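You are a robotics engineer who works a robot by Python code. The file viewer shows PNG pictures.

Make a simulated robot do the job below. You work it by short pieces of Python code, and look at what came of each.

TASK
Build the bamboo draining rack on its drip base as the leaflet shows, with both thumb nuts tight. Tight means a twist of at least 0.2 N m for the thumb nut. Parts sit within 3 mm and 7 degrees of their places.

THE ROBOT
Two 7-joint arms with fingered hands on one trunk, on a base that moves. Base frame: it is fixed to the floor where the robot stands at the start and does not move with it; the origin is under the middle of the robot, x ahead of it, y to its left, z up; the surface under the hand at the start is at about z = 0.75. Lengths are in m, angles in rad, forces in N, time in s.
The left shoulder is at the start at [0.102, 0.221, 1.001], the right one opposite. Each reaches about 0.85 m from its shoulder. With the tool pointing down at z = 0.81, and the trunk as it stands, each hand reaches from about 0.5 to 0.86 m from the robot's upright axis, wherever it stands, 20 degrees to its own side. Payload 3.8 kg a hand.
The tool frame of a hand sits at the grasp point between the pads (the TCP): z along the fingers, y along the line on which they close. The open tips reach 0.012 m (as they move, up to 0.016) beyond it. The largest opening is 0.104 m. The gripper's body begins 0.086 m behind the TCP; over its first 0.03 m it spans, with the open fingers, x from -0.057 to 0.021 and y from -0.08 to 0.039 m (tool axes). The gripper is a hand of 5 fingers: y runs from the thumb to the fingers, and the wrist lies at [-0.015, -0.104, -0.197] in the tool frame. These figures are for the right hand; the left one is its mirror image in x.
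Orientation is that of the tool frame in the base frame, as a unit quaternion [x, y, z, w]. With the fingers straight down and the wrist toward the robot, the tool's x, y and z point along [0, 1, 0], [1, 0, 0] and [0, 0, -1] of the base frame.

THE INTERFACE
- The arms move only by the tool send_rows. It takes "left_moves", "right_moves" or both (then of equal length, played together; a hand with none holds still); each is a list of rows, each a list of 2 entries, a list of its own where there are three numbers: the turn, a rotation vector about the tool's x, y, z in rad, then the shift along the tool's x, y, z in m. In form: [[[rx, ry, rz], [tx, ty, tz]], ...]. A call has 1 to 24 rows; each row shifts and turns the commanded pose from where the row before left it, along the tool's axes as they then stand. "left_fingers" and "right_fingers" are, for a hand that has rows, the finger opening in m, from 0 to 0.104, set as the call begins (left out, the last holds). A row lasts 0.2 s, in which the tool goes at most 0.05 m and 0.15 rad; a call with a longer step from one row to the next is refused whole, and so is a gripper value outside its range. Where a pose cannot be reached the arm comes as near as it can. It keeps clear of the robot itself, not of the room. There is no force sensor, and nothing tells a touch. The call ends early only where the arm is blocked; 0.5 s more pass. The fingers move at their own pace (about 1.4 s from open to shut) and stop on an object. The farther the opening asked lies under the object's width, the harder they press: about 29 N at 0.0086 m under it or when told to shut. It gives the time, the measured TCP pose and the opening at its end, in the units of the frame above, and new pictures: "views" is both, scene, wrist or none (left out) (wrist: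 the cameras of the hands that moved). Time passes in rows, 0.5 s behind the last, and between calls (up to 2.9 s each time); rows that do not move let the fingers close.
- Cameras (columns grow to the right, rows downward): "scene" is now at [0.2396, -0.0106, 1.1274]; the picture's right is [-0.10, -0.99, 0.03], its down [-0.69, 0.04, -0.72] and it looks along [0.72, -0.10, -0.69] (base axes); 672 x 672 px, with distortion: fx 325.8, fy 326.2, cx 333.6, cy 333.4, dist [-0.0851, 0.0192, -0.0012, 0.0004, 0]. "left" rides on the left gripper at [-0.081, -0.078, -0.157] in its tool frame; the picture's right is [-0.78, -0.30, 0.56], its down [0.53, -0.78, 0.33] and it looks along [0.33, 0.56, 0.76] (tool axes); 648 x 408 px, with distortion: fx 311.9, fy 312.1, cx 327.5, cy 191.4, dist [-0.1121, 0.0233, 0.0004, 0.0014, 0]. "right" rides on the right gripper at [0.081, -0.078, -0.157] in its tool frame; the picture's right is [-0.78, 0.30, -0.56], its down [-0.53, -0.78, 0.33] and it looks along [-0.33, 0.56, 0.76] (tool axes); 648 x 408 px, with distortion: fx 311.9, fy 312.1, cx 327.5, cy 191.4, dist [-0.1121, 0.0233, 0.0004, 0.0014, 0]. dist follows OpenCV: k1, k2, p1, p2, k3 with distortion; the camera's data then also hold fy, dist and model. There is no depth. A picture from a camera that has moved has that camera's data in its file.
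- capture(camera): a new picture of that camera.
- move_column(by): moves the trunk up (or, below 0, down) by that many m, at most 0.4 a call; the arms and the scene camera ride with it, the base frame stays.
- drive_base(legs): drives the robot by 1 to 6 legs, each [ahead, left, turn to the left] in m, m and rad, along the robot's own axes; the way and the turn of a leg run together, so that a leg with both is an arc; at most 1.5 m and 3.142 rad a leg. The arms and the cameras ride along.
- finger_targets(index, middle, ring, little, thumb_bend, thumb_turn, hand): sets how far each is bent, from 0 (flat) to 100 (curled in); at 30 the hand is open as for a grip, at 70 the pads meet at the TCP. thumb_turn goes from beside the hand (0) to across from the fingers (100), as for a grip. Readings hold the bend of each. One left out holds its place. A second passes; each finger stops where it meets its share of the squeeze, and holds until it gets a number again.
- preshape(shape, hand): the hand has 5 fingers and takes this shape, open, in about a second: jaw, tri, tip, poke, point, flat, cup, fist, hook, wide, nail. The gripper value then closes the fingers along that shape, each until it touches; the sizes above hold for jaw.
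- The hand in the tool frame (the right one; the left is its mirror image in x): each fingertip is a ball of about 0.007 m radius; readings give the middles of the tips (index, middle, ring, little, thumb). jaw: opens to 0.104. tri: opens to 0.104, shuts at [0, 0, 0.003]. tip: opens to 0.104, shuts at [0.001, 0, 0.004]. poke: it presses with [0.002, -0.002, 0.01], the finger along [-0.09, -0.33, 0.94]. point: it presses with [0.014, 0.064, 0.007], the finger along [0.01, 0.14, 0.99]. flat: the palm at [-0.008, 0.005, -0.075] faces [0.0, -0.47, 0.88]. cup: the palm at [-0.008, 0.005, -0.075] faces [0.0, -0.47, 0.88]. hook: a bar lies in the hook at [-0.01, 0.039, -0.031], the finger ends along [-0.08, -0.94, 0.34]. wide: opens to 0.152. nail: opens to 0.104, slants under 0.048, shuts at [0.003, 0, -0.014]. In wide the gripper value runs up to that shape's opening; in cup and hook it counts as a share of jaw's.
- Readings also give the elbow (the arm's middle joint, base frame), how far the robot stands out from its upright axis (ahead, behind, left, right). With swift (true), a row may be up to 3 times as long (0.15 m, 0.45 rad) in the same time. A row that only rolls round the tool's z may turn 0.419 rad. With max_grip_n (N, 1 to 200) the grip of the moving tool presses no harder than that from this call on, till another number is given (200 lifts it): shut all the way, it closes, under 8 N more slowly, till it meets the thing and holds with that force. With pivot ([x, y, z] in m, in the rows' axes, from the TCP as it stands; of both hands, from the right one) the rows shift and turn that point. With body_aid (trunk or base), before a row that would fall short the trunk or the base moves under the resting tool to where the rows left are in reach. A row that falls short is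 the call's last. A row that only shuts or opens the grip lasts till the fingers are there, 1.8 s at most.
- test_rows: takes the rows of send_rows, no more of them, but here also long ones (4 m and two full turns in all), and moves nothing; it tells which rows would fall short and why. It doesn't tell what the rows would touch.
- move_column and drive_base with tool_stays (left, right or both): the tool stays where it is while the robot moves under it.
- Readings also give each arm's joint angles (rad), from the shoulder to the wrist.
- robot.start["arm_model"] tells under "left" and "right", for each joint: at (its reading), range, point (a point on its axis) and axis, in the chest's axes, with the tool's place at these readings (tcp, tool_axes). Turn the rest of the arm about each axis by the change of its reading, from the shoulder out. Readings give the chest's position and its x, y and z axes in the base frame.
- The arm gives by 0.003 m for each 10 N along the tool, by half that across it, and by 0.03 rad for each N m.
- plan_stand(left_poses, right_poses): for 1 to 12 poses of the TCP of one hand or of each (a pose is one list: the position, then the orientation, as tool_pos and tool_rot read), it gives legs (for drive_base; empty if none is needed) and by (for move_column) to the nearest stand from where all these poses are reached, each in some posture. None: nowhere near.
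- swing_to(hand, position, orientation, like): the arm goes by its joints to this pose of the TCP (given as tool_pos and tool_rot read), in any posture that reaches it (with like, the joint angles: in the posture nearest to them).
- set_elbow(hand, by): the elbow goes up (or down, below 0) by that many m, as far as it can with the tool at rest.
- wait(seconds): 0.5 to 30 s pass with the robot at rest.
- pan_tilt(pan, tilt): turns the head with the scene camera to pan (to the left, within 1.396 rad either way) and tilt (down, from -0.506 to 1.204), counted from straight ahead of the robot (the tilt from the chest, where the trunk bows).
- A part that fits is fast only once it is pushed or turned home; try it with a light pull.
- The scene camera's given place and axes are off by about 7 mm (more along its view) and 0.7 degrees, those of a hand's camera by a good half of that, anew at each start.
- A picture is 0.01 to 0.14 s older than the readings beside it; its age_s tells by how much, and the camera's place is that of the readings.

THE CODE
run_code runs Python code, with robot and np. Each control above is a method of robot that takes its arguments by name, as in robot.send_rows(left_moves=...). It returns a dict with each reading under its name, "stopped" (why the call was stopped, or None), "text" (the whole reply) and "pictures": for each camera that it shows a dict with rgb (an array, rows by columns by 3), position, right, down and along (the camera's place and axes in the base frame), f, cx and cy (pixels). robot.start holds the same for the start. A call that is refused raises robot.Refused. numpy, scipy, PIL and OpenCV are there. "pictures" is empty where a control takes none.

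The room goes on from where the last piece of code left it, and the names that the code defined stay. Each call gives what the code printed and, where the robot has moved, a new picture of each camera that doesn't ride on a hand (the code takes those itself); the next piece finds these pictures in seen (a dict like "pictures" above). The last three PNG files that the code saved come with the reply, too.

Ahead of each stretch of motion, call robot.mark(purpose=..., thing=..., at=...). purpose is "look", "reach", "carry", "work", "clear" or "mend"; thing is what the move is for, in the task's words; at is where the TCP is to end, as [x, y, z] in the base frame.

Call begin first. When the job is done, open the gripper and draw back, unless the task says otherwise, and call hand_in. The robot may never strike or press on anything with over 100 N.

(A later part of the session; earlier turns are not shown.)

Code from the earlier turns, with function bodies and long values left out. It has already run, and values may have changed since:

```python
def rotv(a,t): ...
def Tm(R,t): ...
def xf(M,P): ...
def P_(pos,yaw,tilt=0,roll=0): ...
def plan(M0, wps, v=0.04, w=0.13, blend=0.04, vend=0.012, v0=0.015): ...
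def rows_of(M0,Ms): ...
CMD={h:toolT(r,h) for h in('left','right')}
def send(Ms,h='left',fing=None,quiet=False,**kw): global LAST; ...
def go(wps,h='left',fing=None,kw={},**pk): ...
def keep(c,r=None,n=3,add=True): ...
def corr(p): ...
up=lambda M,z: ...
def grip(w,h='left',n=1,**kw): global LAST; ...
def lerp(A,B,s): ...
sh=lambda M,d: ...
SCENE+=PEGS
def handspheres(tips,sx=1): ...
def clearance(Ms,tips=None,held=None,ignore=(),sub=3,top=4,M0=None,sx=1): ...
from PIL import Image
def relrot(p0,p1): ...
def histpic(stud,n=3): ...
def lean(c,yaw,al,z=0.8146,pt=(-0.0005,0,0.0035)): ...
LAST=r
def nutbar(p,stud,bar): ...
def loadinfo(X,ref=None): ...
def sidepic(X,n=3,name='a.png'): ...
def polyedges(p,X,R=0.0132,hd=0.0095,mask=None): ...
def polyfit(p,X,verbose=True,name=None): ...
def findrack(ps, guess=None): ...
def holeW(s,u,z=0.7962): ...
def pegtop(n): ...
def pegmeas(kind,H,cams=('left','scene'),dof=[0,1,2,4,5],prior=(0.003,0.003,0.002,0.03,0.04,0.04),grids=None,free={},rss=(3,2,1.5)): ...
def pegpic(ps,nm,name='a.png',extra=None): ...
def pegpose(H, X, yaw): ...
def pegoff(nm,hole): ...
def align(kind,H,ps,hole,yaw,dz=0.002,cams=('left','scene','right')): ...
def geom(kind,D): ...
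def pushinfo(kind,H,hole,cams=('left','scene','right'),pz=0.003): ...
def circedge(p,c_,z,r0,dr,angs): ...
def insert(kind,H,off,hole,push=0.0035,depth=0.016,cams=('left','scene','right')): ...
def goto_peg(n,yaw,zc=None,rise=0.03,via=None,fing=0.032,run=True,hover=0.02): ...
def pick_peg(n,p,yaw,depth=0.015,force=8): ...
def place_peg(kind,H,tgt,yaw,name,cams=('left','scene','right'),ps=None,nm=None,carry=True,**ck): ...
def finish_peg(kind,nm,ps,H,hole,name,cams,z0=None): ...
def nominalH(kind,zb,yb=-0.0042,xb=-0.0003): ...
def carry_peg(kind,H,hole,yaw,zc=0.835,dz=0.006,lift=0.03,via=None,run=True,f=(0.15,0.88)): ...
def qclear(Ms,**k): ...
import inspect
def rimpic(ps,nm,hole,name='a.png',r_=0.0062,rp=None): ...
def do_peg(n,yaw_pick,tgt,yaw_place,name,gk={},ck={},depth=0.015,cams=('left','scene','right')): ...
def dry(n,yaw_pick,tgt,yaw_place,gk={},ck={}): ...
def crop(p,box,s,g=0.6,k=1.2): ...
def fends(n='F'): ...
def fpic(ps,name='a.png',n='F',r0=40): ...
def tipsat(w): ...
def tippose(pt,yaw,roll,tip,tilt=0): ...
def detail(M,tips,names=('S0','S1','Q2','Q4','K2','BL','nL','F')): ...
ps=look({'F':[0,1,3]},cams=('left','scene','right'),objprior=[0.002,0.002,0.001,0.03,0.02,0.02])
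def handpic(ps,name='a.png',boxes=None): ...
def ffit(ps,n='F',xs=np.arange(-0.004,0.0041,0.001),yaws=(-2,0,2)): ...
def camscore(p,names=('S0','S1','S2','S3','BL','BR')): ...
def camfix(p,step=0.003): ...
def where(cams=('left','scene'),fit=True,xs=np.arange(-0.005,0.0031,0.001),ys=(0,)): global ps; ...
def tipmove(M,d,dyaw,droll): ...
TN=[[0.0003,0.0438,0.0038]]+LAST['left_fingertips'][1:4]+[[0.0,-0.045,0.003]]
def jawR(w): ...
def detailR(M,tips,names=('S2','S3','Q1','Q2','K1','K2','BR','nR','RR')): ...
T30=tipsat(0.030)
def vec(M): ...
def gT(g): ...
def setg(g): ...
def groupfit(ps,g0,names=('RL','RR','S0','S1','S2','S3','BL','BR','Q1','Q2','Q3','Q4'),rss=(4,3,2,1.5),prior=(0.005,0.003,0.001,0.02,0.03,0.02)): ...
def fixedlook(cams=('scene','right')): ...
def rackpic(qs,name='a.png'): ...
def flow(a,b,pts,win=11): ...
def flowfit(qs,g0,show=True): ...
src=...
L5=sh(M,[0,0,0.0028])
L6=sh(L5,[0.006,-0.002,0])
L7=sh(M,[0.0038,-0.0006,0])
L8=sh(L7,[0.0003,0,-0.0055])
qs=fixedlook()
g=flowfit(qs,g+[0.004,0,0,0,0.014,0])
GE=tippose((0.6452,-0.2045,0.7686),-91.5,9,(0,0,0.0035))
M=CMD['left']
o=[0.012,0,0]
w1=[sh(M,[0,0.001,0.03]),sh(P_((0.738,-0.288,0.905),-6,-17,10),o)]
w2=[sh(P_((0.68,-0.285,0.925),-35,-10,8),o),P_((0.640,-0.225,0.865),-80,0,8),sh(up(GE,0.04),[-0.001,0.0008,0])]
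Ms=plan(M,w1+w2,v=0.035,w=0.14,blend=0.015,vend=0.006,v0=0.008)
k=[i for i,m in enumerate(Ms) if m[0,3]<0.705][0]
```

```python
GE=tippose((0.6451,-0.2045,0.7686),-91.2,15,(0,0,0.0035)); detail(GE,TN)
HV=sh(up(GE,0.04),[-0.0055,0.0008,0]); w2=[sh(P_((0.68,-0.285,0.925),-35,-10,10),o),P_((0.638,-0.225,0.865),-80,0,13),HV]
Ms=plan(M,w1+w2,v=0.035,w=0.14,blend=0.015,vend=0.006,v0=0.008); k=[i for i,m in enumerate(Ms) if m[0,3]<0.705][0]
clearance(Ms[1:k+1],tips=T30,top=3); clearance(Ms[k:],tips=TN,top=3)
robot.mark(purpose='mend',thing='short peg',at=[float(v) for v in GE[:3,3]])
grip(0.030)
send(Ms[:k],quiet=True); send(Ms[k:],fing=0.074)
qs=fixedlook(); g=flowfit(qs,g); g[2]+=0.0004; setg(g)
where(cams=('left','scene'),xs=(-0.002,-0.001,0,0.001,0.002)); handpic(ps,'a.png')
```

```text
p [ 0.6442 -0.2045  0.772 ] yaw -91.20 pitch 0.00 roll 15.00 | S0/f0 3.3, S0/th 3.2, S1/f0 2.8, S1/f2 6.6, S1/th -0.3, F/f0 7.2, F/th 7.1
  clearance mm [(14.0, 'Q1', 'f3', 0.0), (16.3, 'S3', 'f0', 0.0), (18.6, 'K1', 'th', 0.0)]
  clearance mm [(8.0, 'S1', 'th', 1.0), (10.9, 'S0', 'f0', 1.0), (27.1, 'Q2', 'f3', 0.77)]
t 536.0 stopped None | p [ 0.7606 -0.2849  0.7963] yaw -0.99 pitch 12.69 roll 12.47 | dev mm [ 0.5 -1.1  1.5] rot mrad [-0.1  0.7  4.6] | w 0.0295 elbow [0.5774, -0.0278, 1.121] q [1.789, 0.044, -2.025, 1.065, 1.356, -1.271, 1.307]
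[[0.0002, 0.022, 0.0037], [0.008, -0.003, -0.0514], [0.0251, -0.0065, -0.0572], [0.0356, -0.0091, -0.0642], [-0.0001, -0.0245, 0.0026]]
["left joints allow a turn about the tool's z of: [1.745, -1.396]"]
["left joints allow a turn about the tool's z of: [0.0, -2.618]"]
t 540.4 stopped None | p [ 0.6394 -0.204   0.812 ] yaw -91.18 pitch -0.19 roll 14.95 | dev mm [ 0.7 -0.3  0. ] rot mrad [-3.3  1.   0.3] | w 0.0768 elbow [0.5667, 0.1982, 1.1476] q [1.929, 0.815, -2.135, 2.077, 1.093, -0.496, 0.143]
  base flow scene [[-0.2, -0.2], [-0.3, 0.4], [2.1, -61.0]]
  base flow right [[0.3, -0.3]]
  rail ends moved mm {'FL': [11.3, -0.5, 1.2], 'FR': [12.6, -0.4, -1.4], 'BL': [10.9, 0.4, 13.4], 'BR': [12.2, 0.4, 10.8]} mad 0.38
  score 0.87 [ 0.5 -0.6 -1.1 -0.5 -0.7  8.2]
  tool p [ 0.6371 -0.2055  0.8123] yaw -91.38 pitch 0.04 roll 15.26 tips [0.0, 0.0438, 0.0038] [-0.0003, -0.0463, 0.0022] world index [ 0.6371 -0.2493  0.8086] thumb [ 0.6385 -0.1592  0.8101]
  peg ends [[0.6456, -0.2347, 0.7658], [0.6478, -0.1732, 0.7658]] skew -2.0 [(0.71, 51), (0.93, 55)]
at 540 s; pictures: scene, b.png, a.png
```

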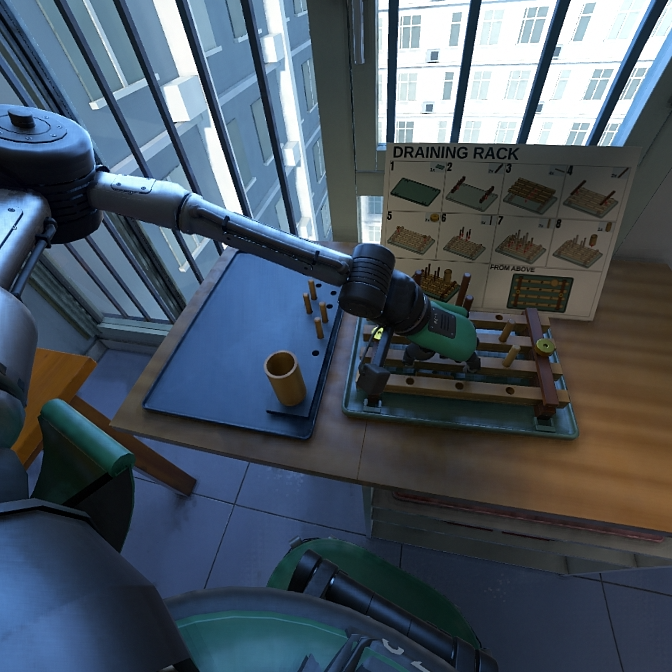

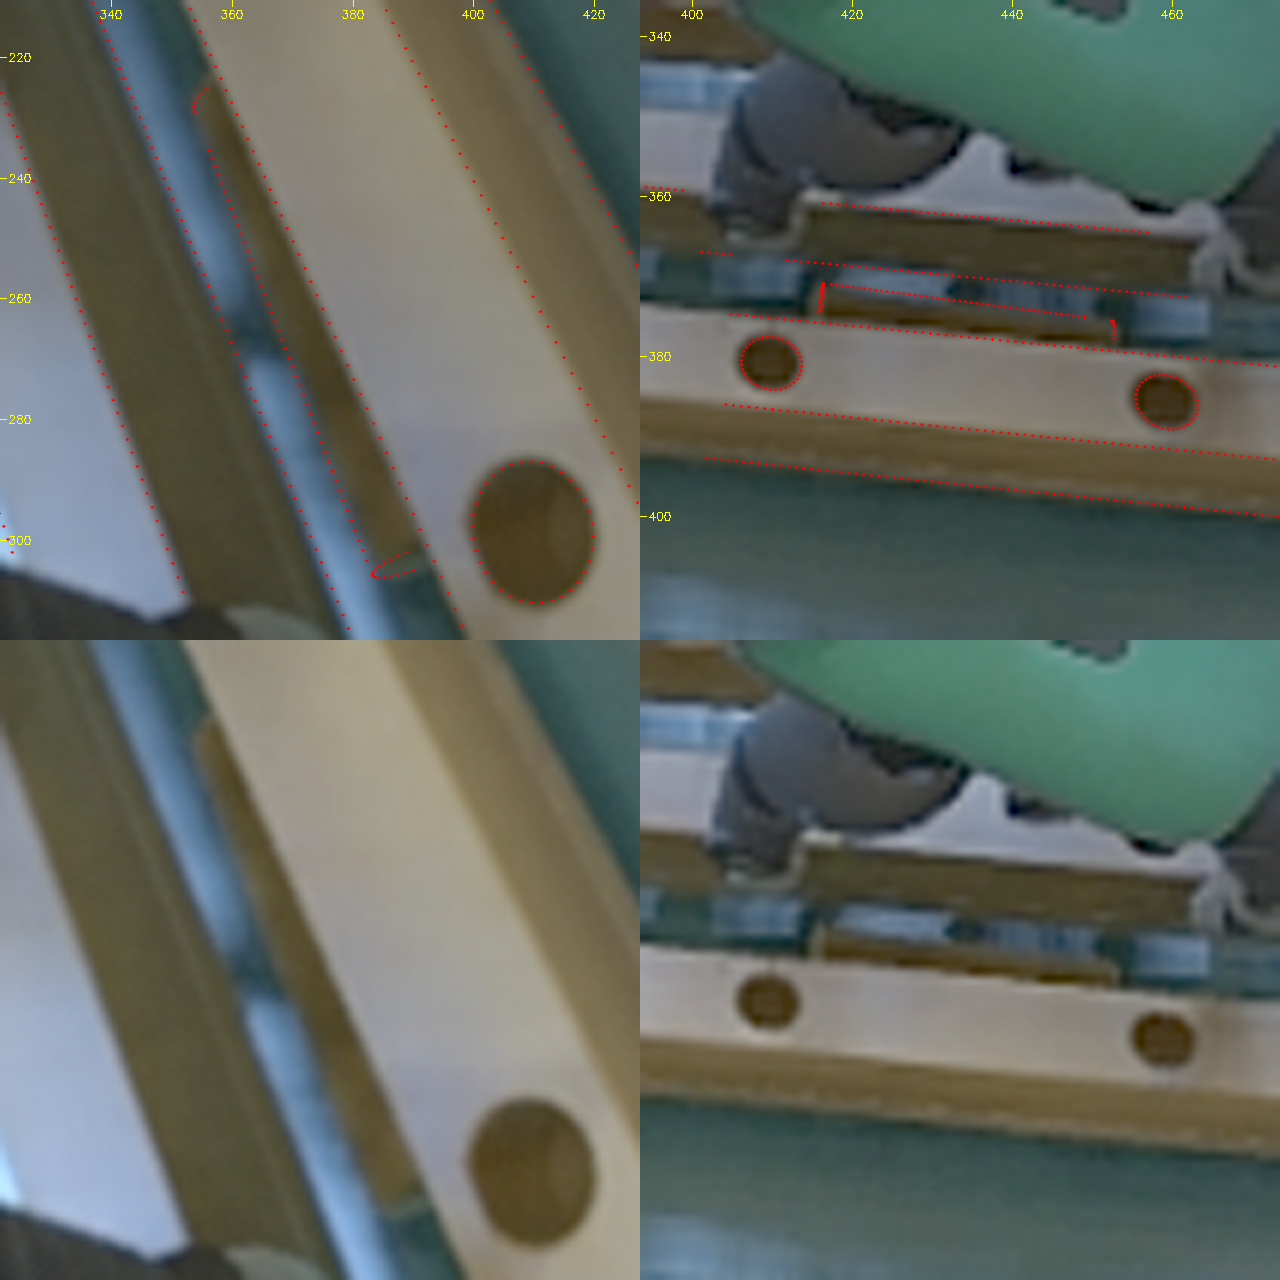

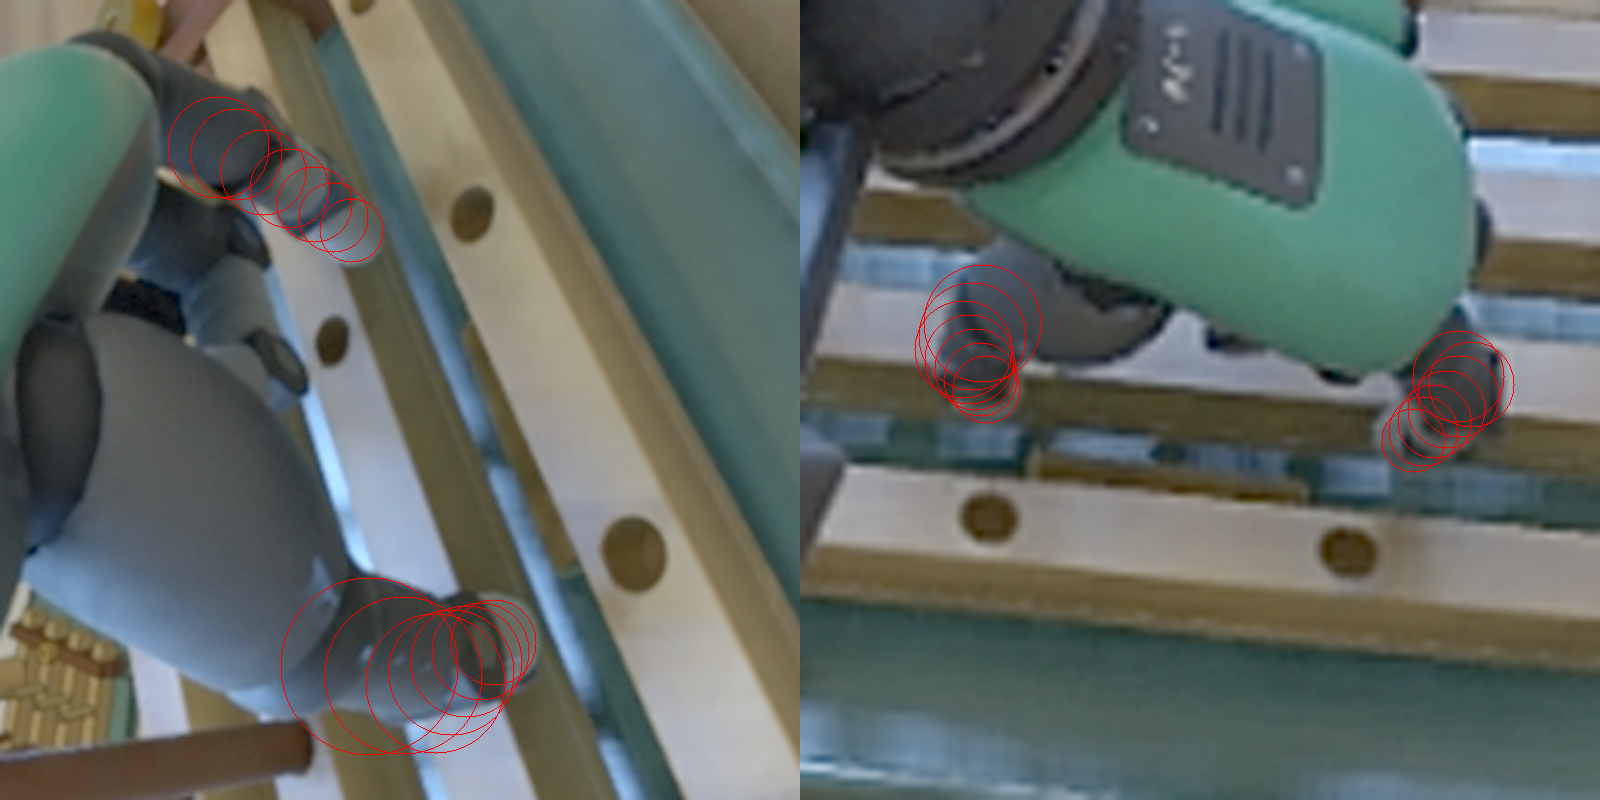

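```python
g=np.array([0.0116,-0.0007,0,0,-0.0432,0.003]); setg(g)
where(cams=('left','scene'),xs=(-0.002,-0.001,0,0.001,0.002)); print([round(camscore(p),2) for p in ps])
a_,b_=fends(); mid=(a_+b_)/2; print(mid)
GE=tippose((mid[0]-0.0008,mid[1]-0.0015,0.7688),-91.2,15,(0,0,0.0035)); detail(GE,TN); print(np.round(xf(GE,np.array(TN))[[0,4]],4))
```

```text
score 0.83 [ 1.2 -0.1 -0.6  4.6  4.5 -2. ]
  tool p [ 0.6372 -0.2051  0.8114] yaw -91.27 pitch -0.26 roll 14.62 tips [0.0, 0.0438, 0.0038] [-0.0003, -0.0463, 0.0022] world index [ 0.6372 -0.2489  0.8079] thumb [ 0.6385 -0.1588  0.8089]
  peg ends [[0.6445, -0.235, 0.7658], [0.6465, -0.1735, 0.7658]] skew -1.8 [(0.78, 51), (0.96, 54)]
[0.84, 0.96]
[ 0.6455 -0.2042  0.7658]
    p [ 0.6438 -0.2057  0.7722] yaw -91.20 pitch 0.00 roll 15.00 | S0/f0 3.2, S0/th 2.9, S1/f0 3.1, S1/f2 6.8, S1/th -0.1, F/f0 8.3, F/th 6.1
[[ 0.6441 -0.2495  0.7686]
 [ 0.6455 -0.1607  0.7693]]
at 540 s; pictures: b.png
```

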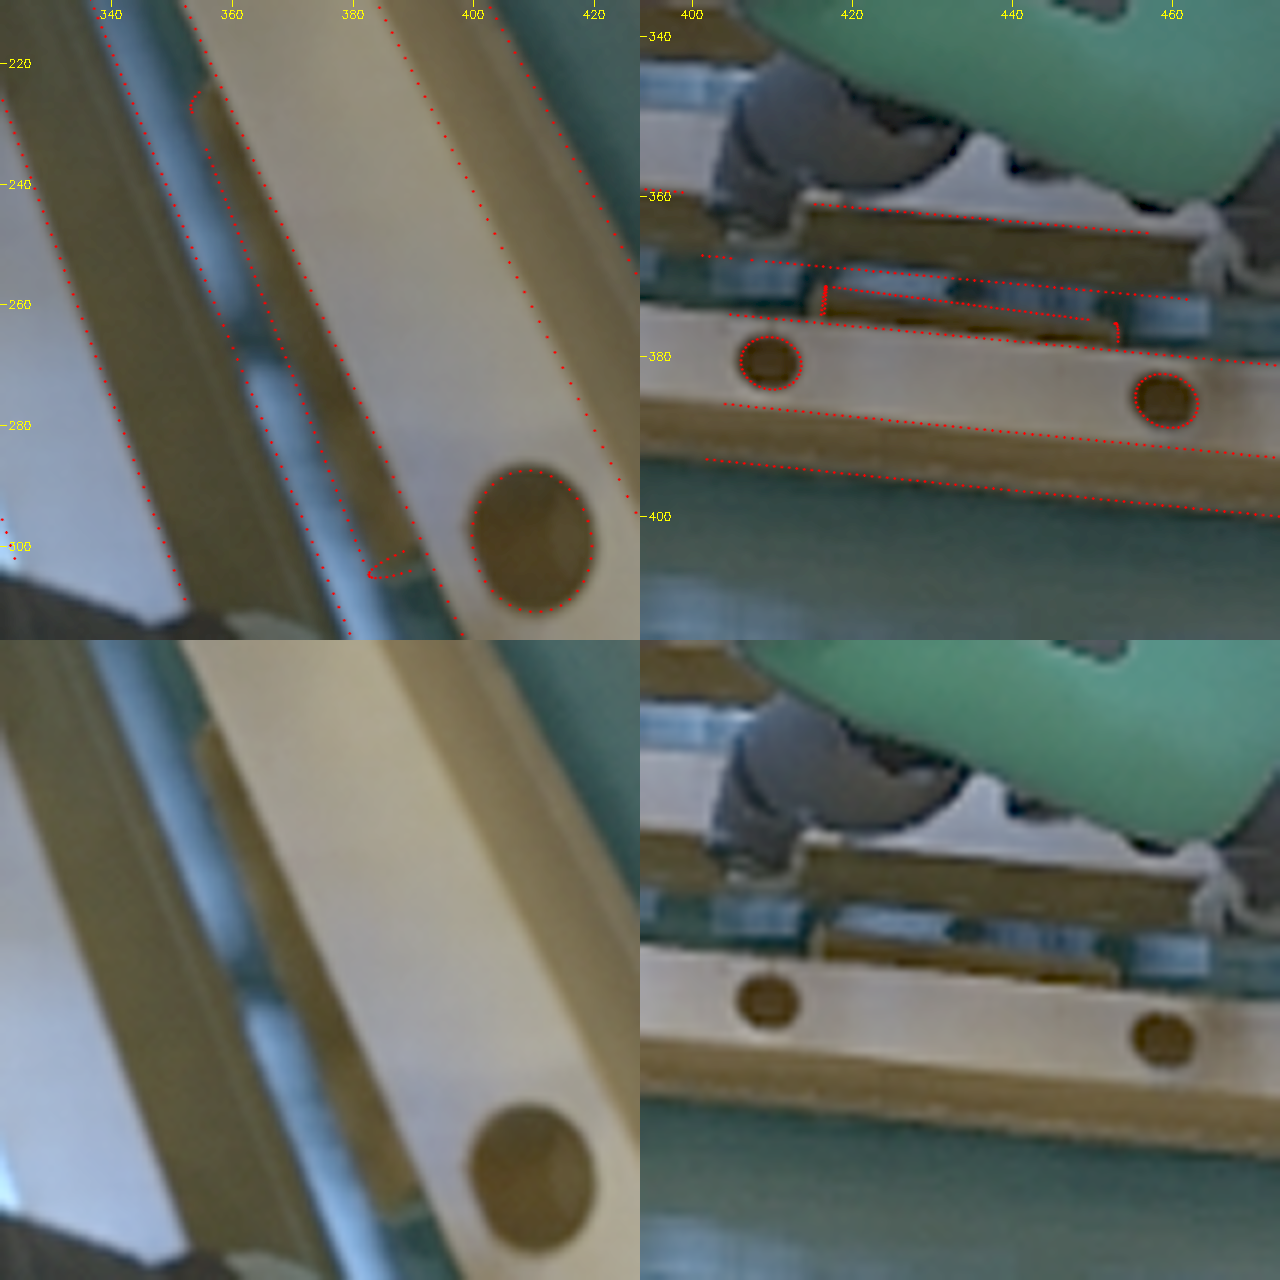

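```python
C=corr(ps[0])
go([C(sh(up(GE,0.022),[-0.004,0,0])),C(sh(up(GE,0.007),[-0.0012,0,0])),C(sh(GE,[0,0,-0.0006]))],v=0.01,blend=0.004,vend=0.002,v0=0.006)
where(cams=('left','scene'),fit=False); handpic(ps,'a.png')
```

```text
["left joints allow a turn about the tool's z of: [0.175, -2.618]"]
t 541.7 stopped None | p [ 0.6456 -0.2052  0.7738] yaw -91.17 pitch -0.07 roll 15.29 | dev mm [ 0.4 -0.9  1.6] rot mrad [-6.   2.5 -0.9] | w 0.0763 elbow [0.5746, 0.1842, 1.125] q [1.838, 0.777, -2.15, 2.002, 0.969, -0.445, 0.199]
  score 0.72 [ 1.4 -2.2 -0.2  4.   1.6  0.5]
  -> 0.72 [ 1.4 -2.2 -0.2  4.   1.6  0.5]
  tool p [ 0.6435 -0.2057  0.7735] yaw -91.37 pitch -0.19 roll 15.38 tips [0.0, 0.0438, 0.0038] [-0.0005, -0.045, 0.0032] world index [ 0.6435 -0.2495  0.77  ] thumb [ 0.645  -0.1607  0.7701]
at 542 s; pictures: scene, b.png, a.png
```

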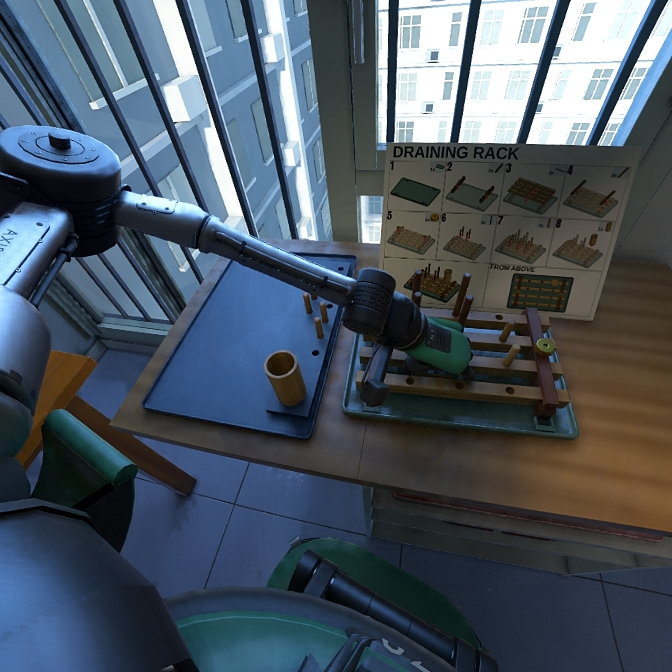

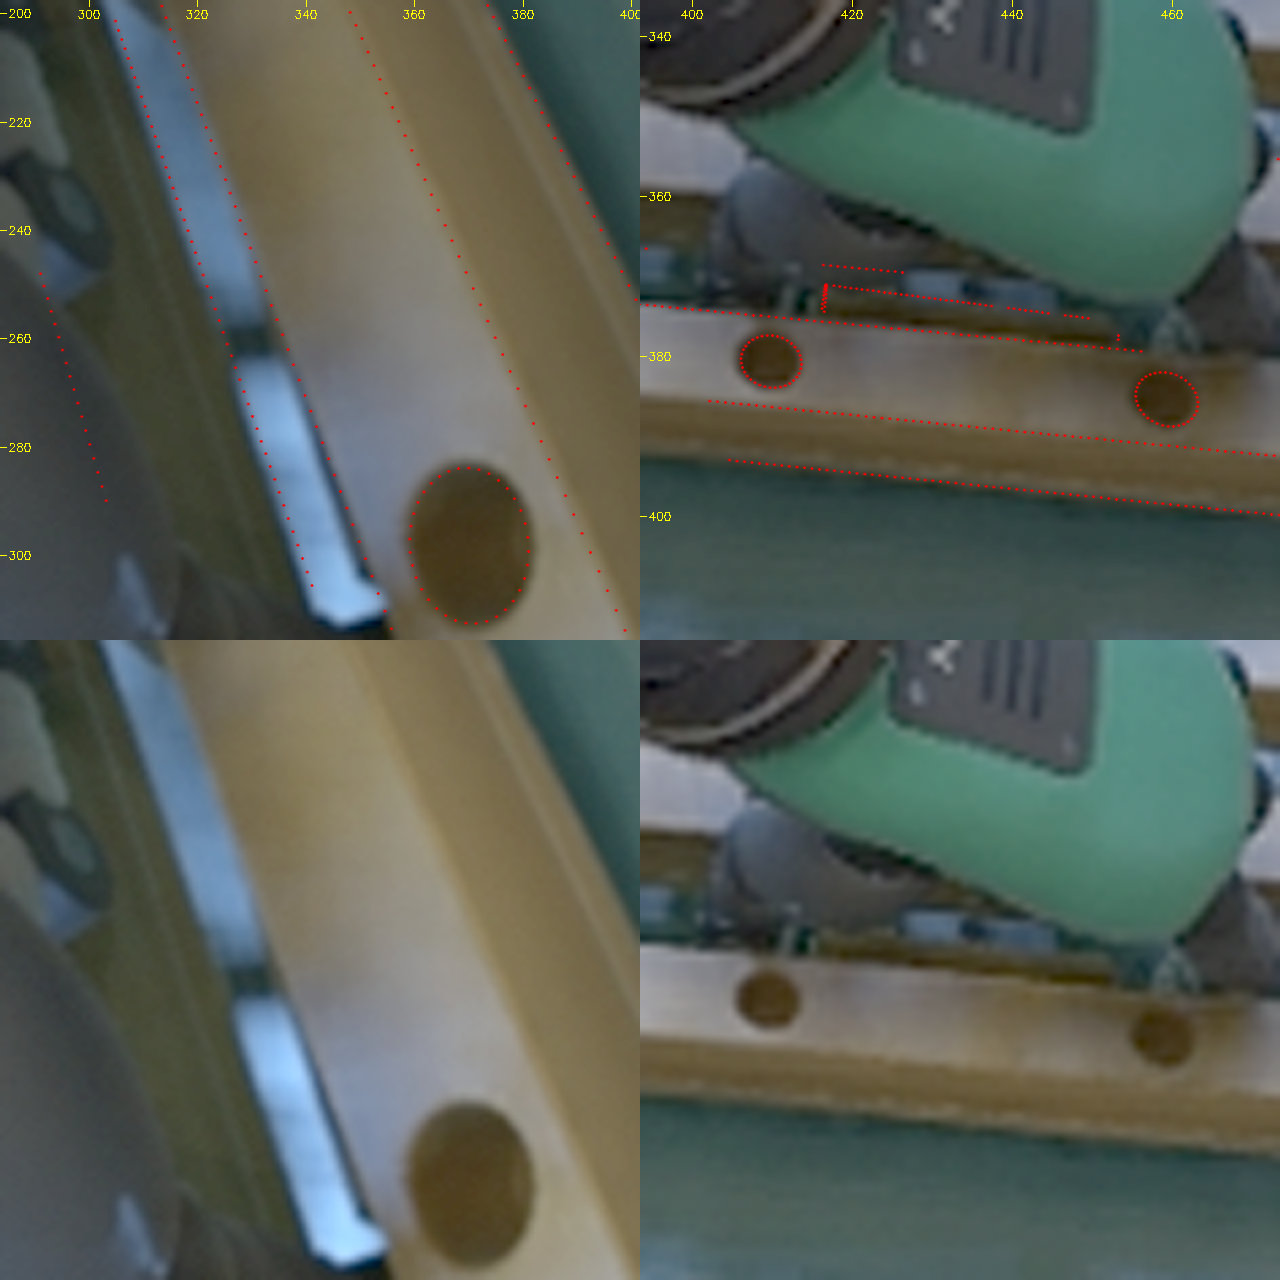

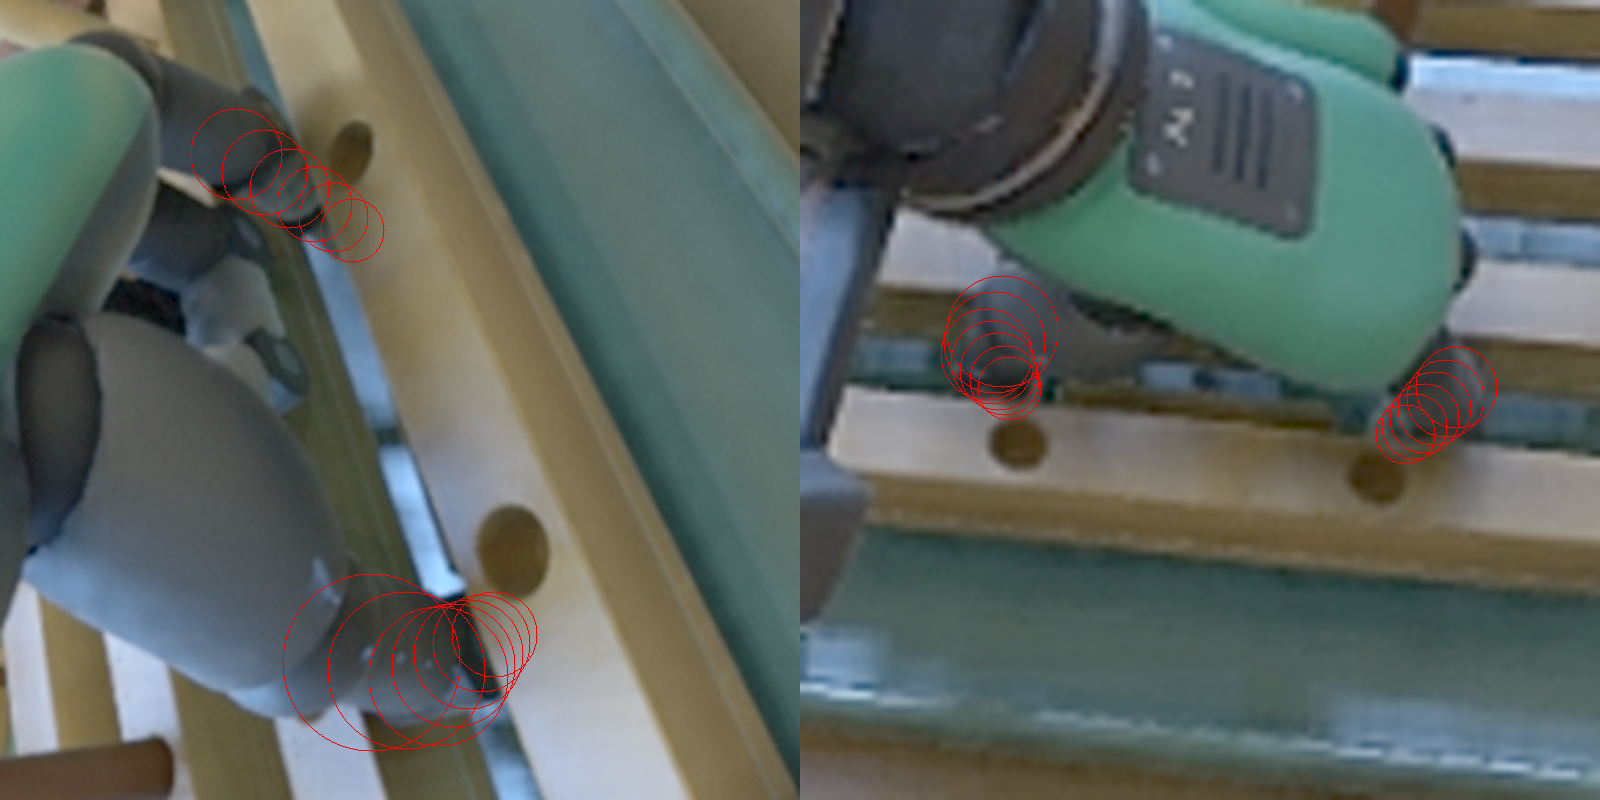

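```python
M=CMD['left']; G2=sh(M,[0.0008,0.0003,-0.0022]); send([lerp(M,G2,0.6),G2])
where(cams=('left','scene'),fit=False)
```

```text
["left joints allow a turn about the tool's z of: [0.175, -2.094]"]
t 542.4 stopped None | p [ 0.6456 -0.2038  0.7724] yaw -91.18 pitch -0.19 roll 15.40 | dev mm [-0.4  0.2  2.4] rot mrad [-8.   0.5 -1.2] | w 0.0721 elbow [0.5747, 0.1863, 1.1251] q [1.833, 0.777, -2.149, 2.0, 0.965, -0.442, 0.199]
  score 0.73 [ 0.8 -2.1 -1.7  5.5  1.1  0.3]
  -> 0.73 [ 0.8 -2.1 -1.7  5.5  1.1  0.3]
  tool p [ 0.6436 -0.2058  0.7722] yaw -91.42 pitch -0.34 roll 15.40 tips [0.0, 0.0438, 0.0038] [0.0003, -0.0444, 0.0019] world index [ 0.6435 -0.2496  0.7688] thumb [ 0.6455 -0.1614  0.7702]
at 542 s; pictures: scene, b.png
```

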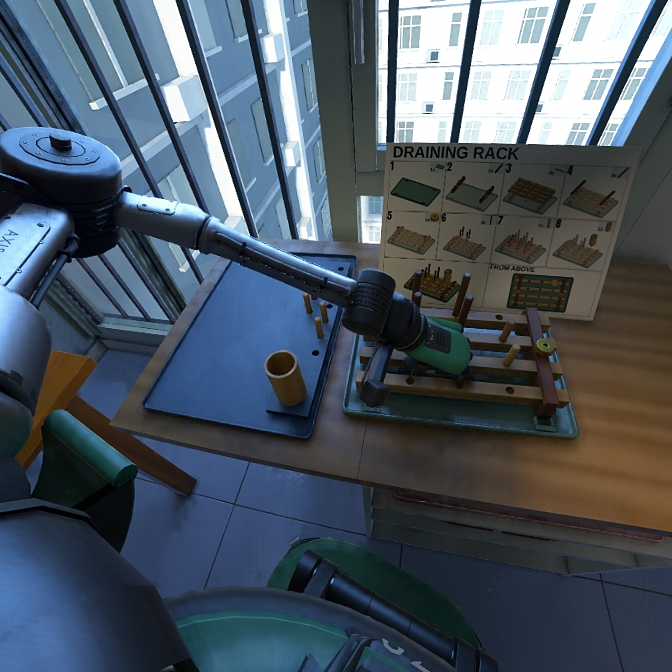

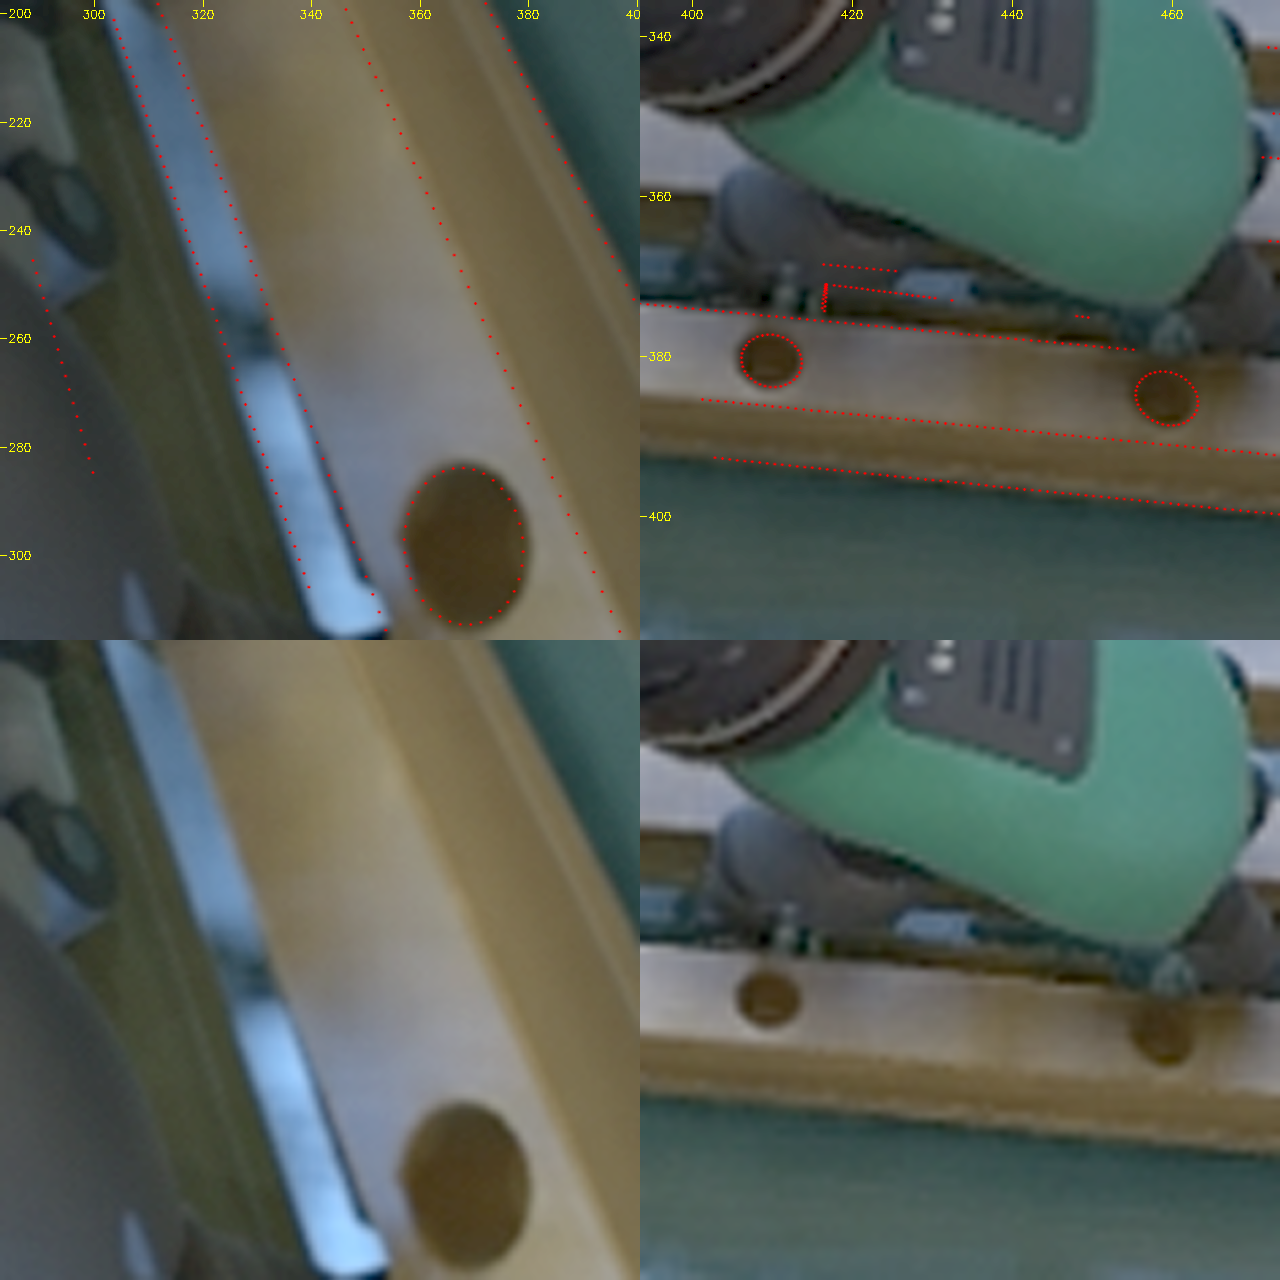

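```python
grip(0.0,max_grip_n=8); where(cams=('left','scene'),fit=False)
```

```text
t 543.9 stopped None | p [ 0.6456 -0.2059  0.7724] yaw -91.30 pitch -0.17 roll 15.63 | dev mm [-0.4 -1.9  2.4] rot mrad [-7.7 -3.4 -3.1] | w 0.057 elbow [0.5747, 0.1863, 1.1251] q [1.833, 0.775, -2.149, 1.998, 0.963, -0.442, 0.197]
[[-0.0001, 0.0358, 0.0041], [0.0095, -0.0027, -0.0511], [0.0248, -0.0075, -0.0599], [0.0352, -0.0062, -0.067], [0.0, -0.0363, 0.0034]]
  score 0.72 [ 0.9 -2.1 -1.7  6.1  0.8  0.3]
  -> 0.72 [ 0.9 -2.1 -1.7  6.1  0.8  0.3]
  tool p [ 0.6436 -0.2065  0.7722] yaw -91.56 pitch -0.38 roll 15.49 tips [-0.0001, 0.0358, 0.0041] [0.0, -0.0363, 0.0034] world index [ 0.6437 -0.2424  0.7685] thumb [ 0.6455 -0.1703  0.7687]
at 544 s; pictures: scene, b.png
```

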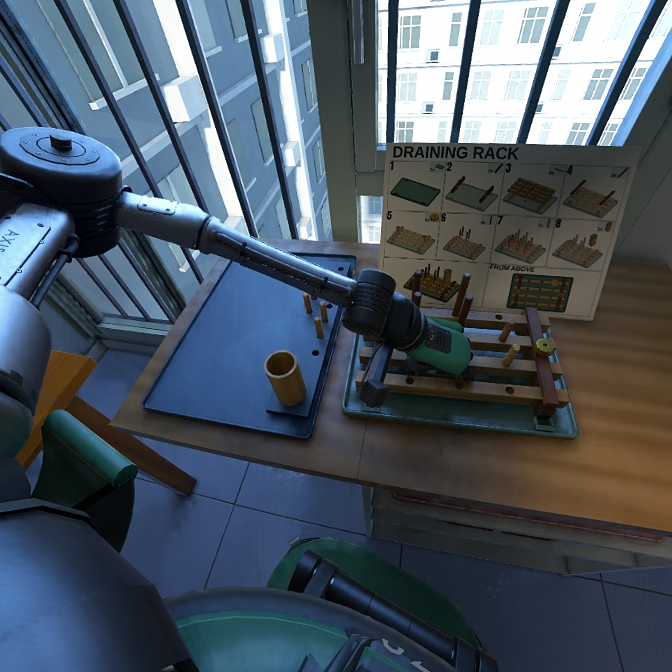

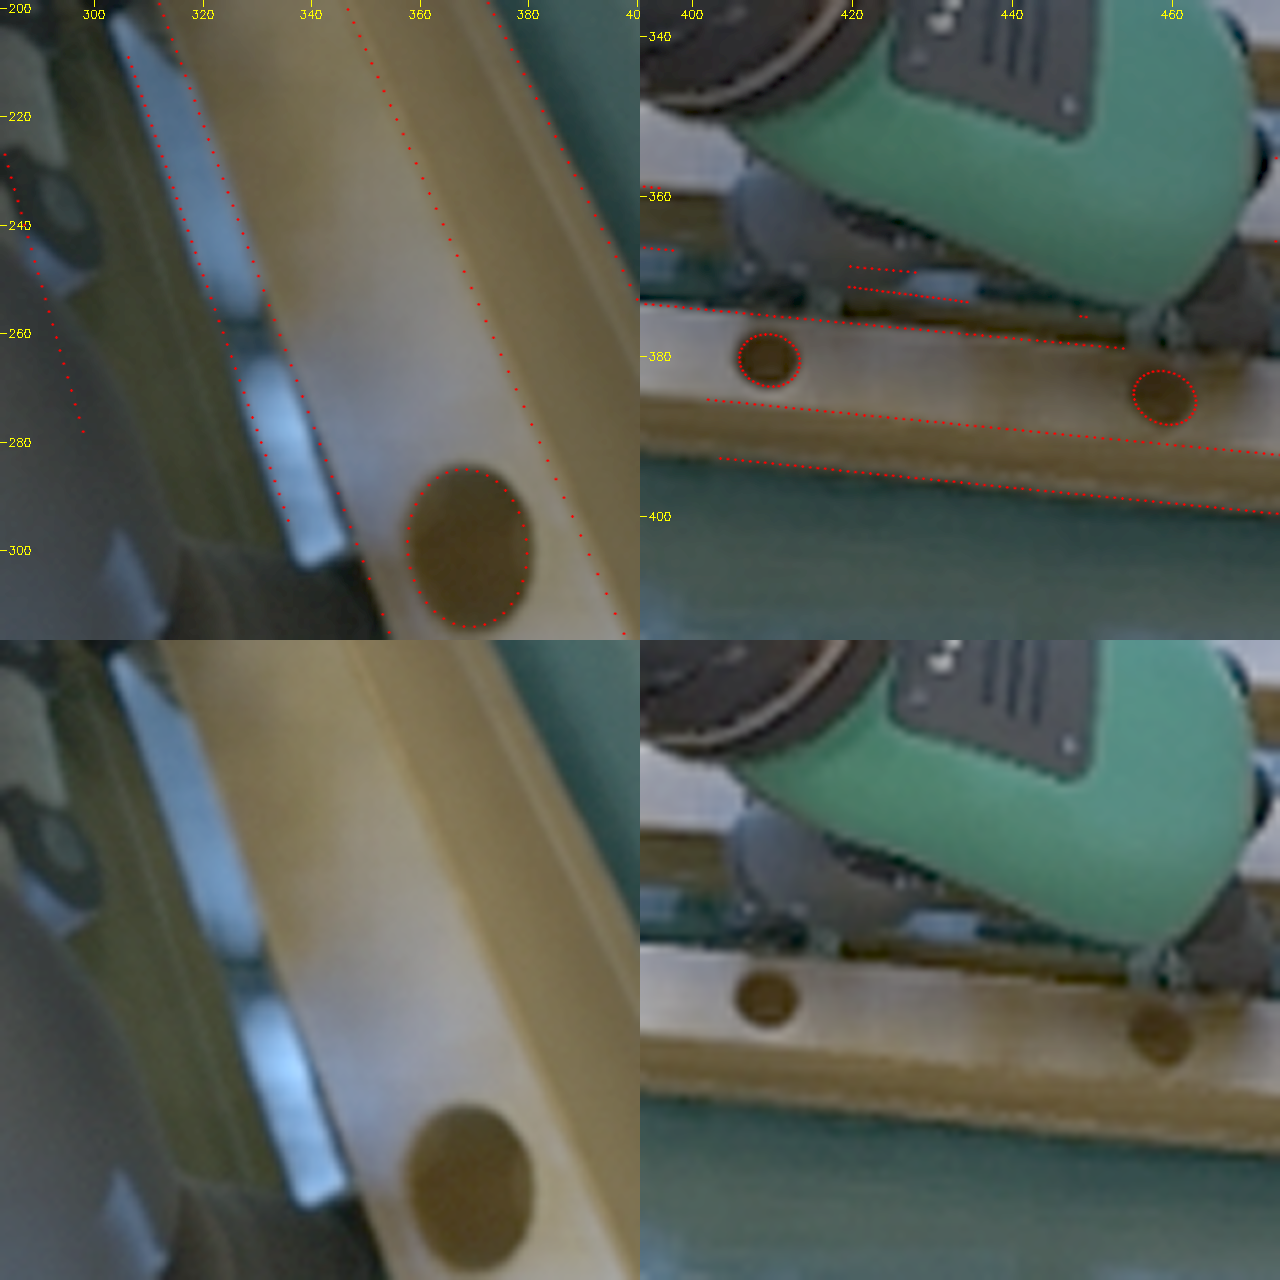

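```python
M=CMD['left']; U1=sh(M,[-0.003,0,0.004]); U2=sh(M,[-0.0055,0,0.014]); U3=sh(M@Tm(rotv([0,1,0],np.radians(-6)),[0,0,0]),[-0.008,0,0.05])
go([U1,U2,U3],v=0.008,blend=0.003,vend=0.004,v0=0.002); print(LAST['left_fingertips'])
ps=[keep(c,add=False) for c in('left','scene')]
Image.fromarray(np.hstack([crop(ps[0],(250,150,430,350),4),crop(ps[1],(390,320,490,420),8)])).save('a.png')
```

```text
["left joints allow a turn about the tool's z of: [0.0, 0.0]"]
t 546.3 stopped None | p [ 0.6392 -0.2047  0.8199] yaw -91.02 pitch 0.20 roll 9.29 | dev mm [ 1.2 -0.7 -0.1] rot mrad [-1.2  2.4  1.7] | w 0.057 elbow [0.5715, 0.1927, 1.1638] q [1.993, 0.782, -2.176, 2.019, 1.407, -0.461, -0.051]
[[-0.0001, 0.0358, 0.0041], [0.0093, -0.0028, -0.0597], [0.0252, -0.0048, -0.0656], [0.0365, -0.0053, -0.0698], [0.0, -0.0363, 0.0034]]
at 546 s; pictures: scene, a.png
```

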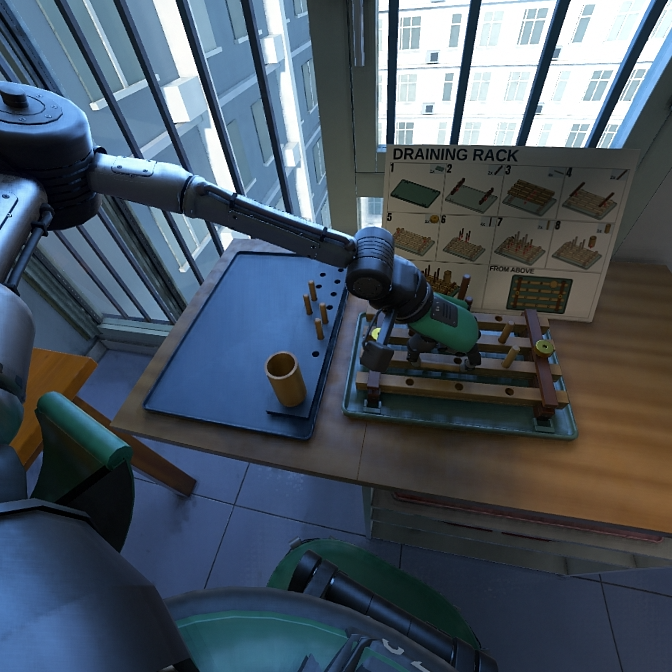

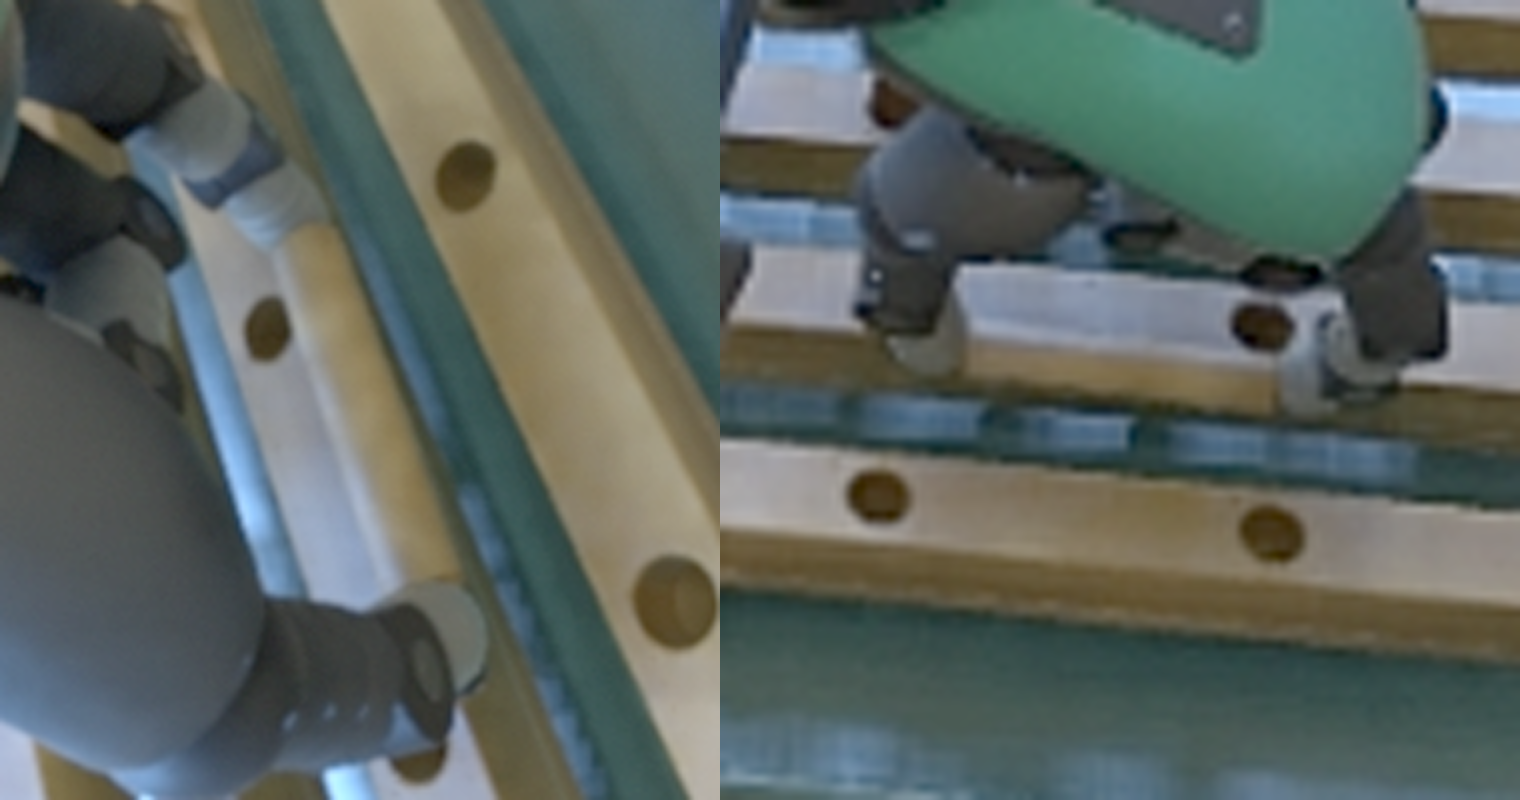

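```python
SCENE.remove('F'); gSHIFT=g.copy(); setg(np.zeros(6))
TP=tipsat(0.026); TC_=tipsat(0.006)
for yaw in(0,-15,-30):
    for roll in(-40,-45,-50):
        G=P_((0.665,0.072,0.7735),yaw,0,roll); o=qclear([G,up(G,0.04)],tips=TP,top=2); Pn,Rd,tg=handspheres(TP); zz=xf(G,Pn)[:,2]-Rd
        t=robot.test_rows(left_moves=rows_of(CMD['left'],[P_((0.66,-0.05,0.86),-60),P_((0.665,0.072,0.83),yaw,0,roll),G]))['text'].split('\n')[0]
        print('pick',yaw,roll,[(float(a),b,c) for a,b,c,d in o[:2]],'low',tg[zz.argmin()],round(zz.min(),4),t[:110])
for u in(-0.075,0,0.075):
    h=holeW('S0',u)
    for yaw in(-75,-90,-110,-135):
        G=P_((h[0],h[1],0.829),yaw,0,45); o=qclear([G,up(G,0.04)],tips=TP,top=2)
        t=robot.test_rows(left_moves=rows_of(CMD['left'],[P_((0.66,-0.05,0.86),-60),P_((0.665,0.072,0.83),-15,0,-45),P_((0.65,-0.08,0.9),-60,0,0),up(G,0.05),G]))['text'].split('\n')[0]
        print('put',u,yaw,[(float(a),b,c) for a,b,c,d in o[:2]],t[:110])
setg(gSHIFT)
```

```text
pick 0 -40 [(0.2, 'block', 'f0'), (39.4, 'cup', 'th')] low f0 0.7632 every row is in reach
pick 0 -45 [(0.1, 'block', 'f0'), (40.4, 'cup', 'th')] low f0 0.7635 every row is in reach
pick 0 -50 [(0.1, 'block', 'f0'), (41.0, 'cup', 'th')] low f0 0.7637 every row is in reach
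pick -15 -40 [(-2.7, 'block', 'f0'), (46.2, 'cup', 'th')] low f0 0.7632 every row is in reach
pick -15 -45 [(-2.5, 'block', 'f0'), (46.0, 'cup', 'th')] low f0 0.7635 every row is in reach
pick -15 -50 [(-2.2, 'block', 'f0'), (45.9, 'cup', 'th')] low f0 0.7637 every row is in reach
pick -30 -40 [(-2.7, 'block', 'f0'), (45.0, 'p2', 'f0')] low f0 0.7632 every row is in reach
pick -30 -45 [(-2.5, 'block', 'f0'), (45.3, 'p2', 'f0')] low f0 0.7635 every row is in reach
pick -30 -50 [(-2.2, 'block', 'f0'), (45.6, 'p2', 'f0')] low f0 0.7637 every row is in reach
put -0.075 -75 [(22.9, 'S0', 'f0'), (24.8, 'BR', 'f0')] every row is in reach
put -0.075 -90 [(22.9, 'S0', 'f0'), (24.0, 'BR', 'f0')] every row is in reach
put -0.075 -110 [(22.9, 'S0', 'f0'), (24.2, 'BR', 'f0')] every row is in reach
put -0.075 -135 [(19.9, 'K2', 'th'), (23.0, 'S0', 'f0')] every row is in reach
put 0 -75 [(23.0, 'S0', 'f0'), (35.4, 'S1', 'f0')] every row is in reach
put 0 -90 [(23.0, 'S0', 'f0'), (39.2, 'S1', 'f0')] every row is in reach
put 0 -110 [(23.0, 'S0', 'f0'), (34.7, 'S1', 'th')] every row is in reach
put 0 -135 [(23.1, 'S0', 'f0'), (30.3, 'S1', 'th')] every row is in reach
put 0.075 -75 [(23.1, 'S0', 'f0'), (27.1, 'BL', 'th')] left hand would fall short: row 4 (row 4: joint 4 at its end (1 is at the shoulder); short by 0.035 m and 0.31
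put 0.075 -90 [(23.1, 'S0', 'f0'), (26.6, 'BL', 'th')] left hand would fall short: row 4 (row 4: joint 4 at its end (1 is at the shoulder); short by 0.034 m and 0.31
put 0.075 -110 [(23.1, 'S0', 'f0'), (26.9, 'BL', 'th')] every row is in reach
put 0.075 -135 [(10.9, 'cup', 'cam'), (23.2, 'S0', 'f0')] every row is in reach
at 546 s; pictures: scene
```

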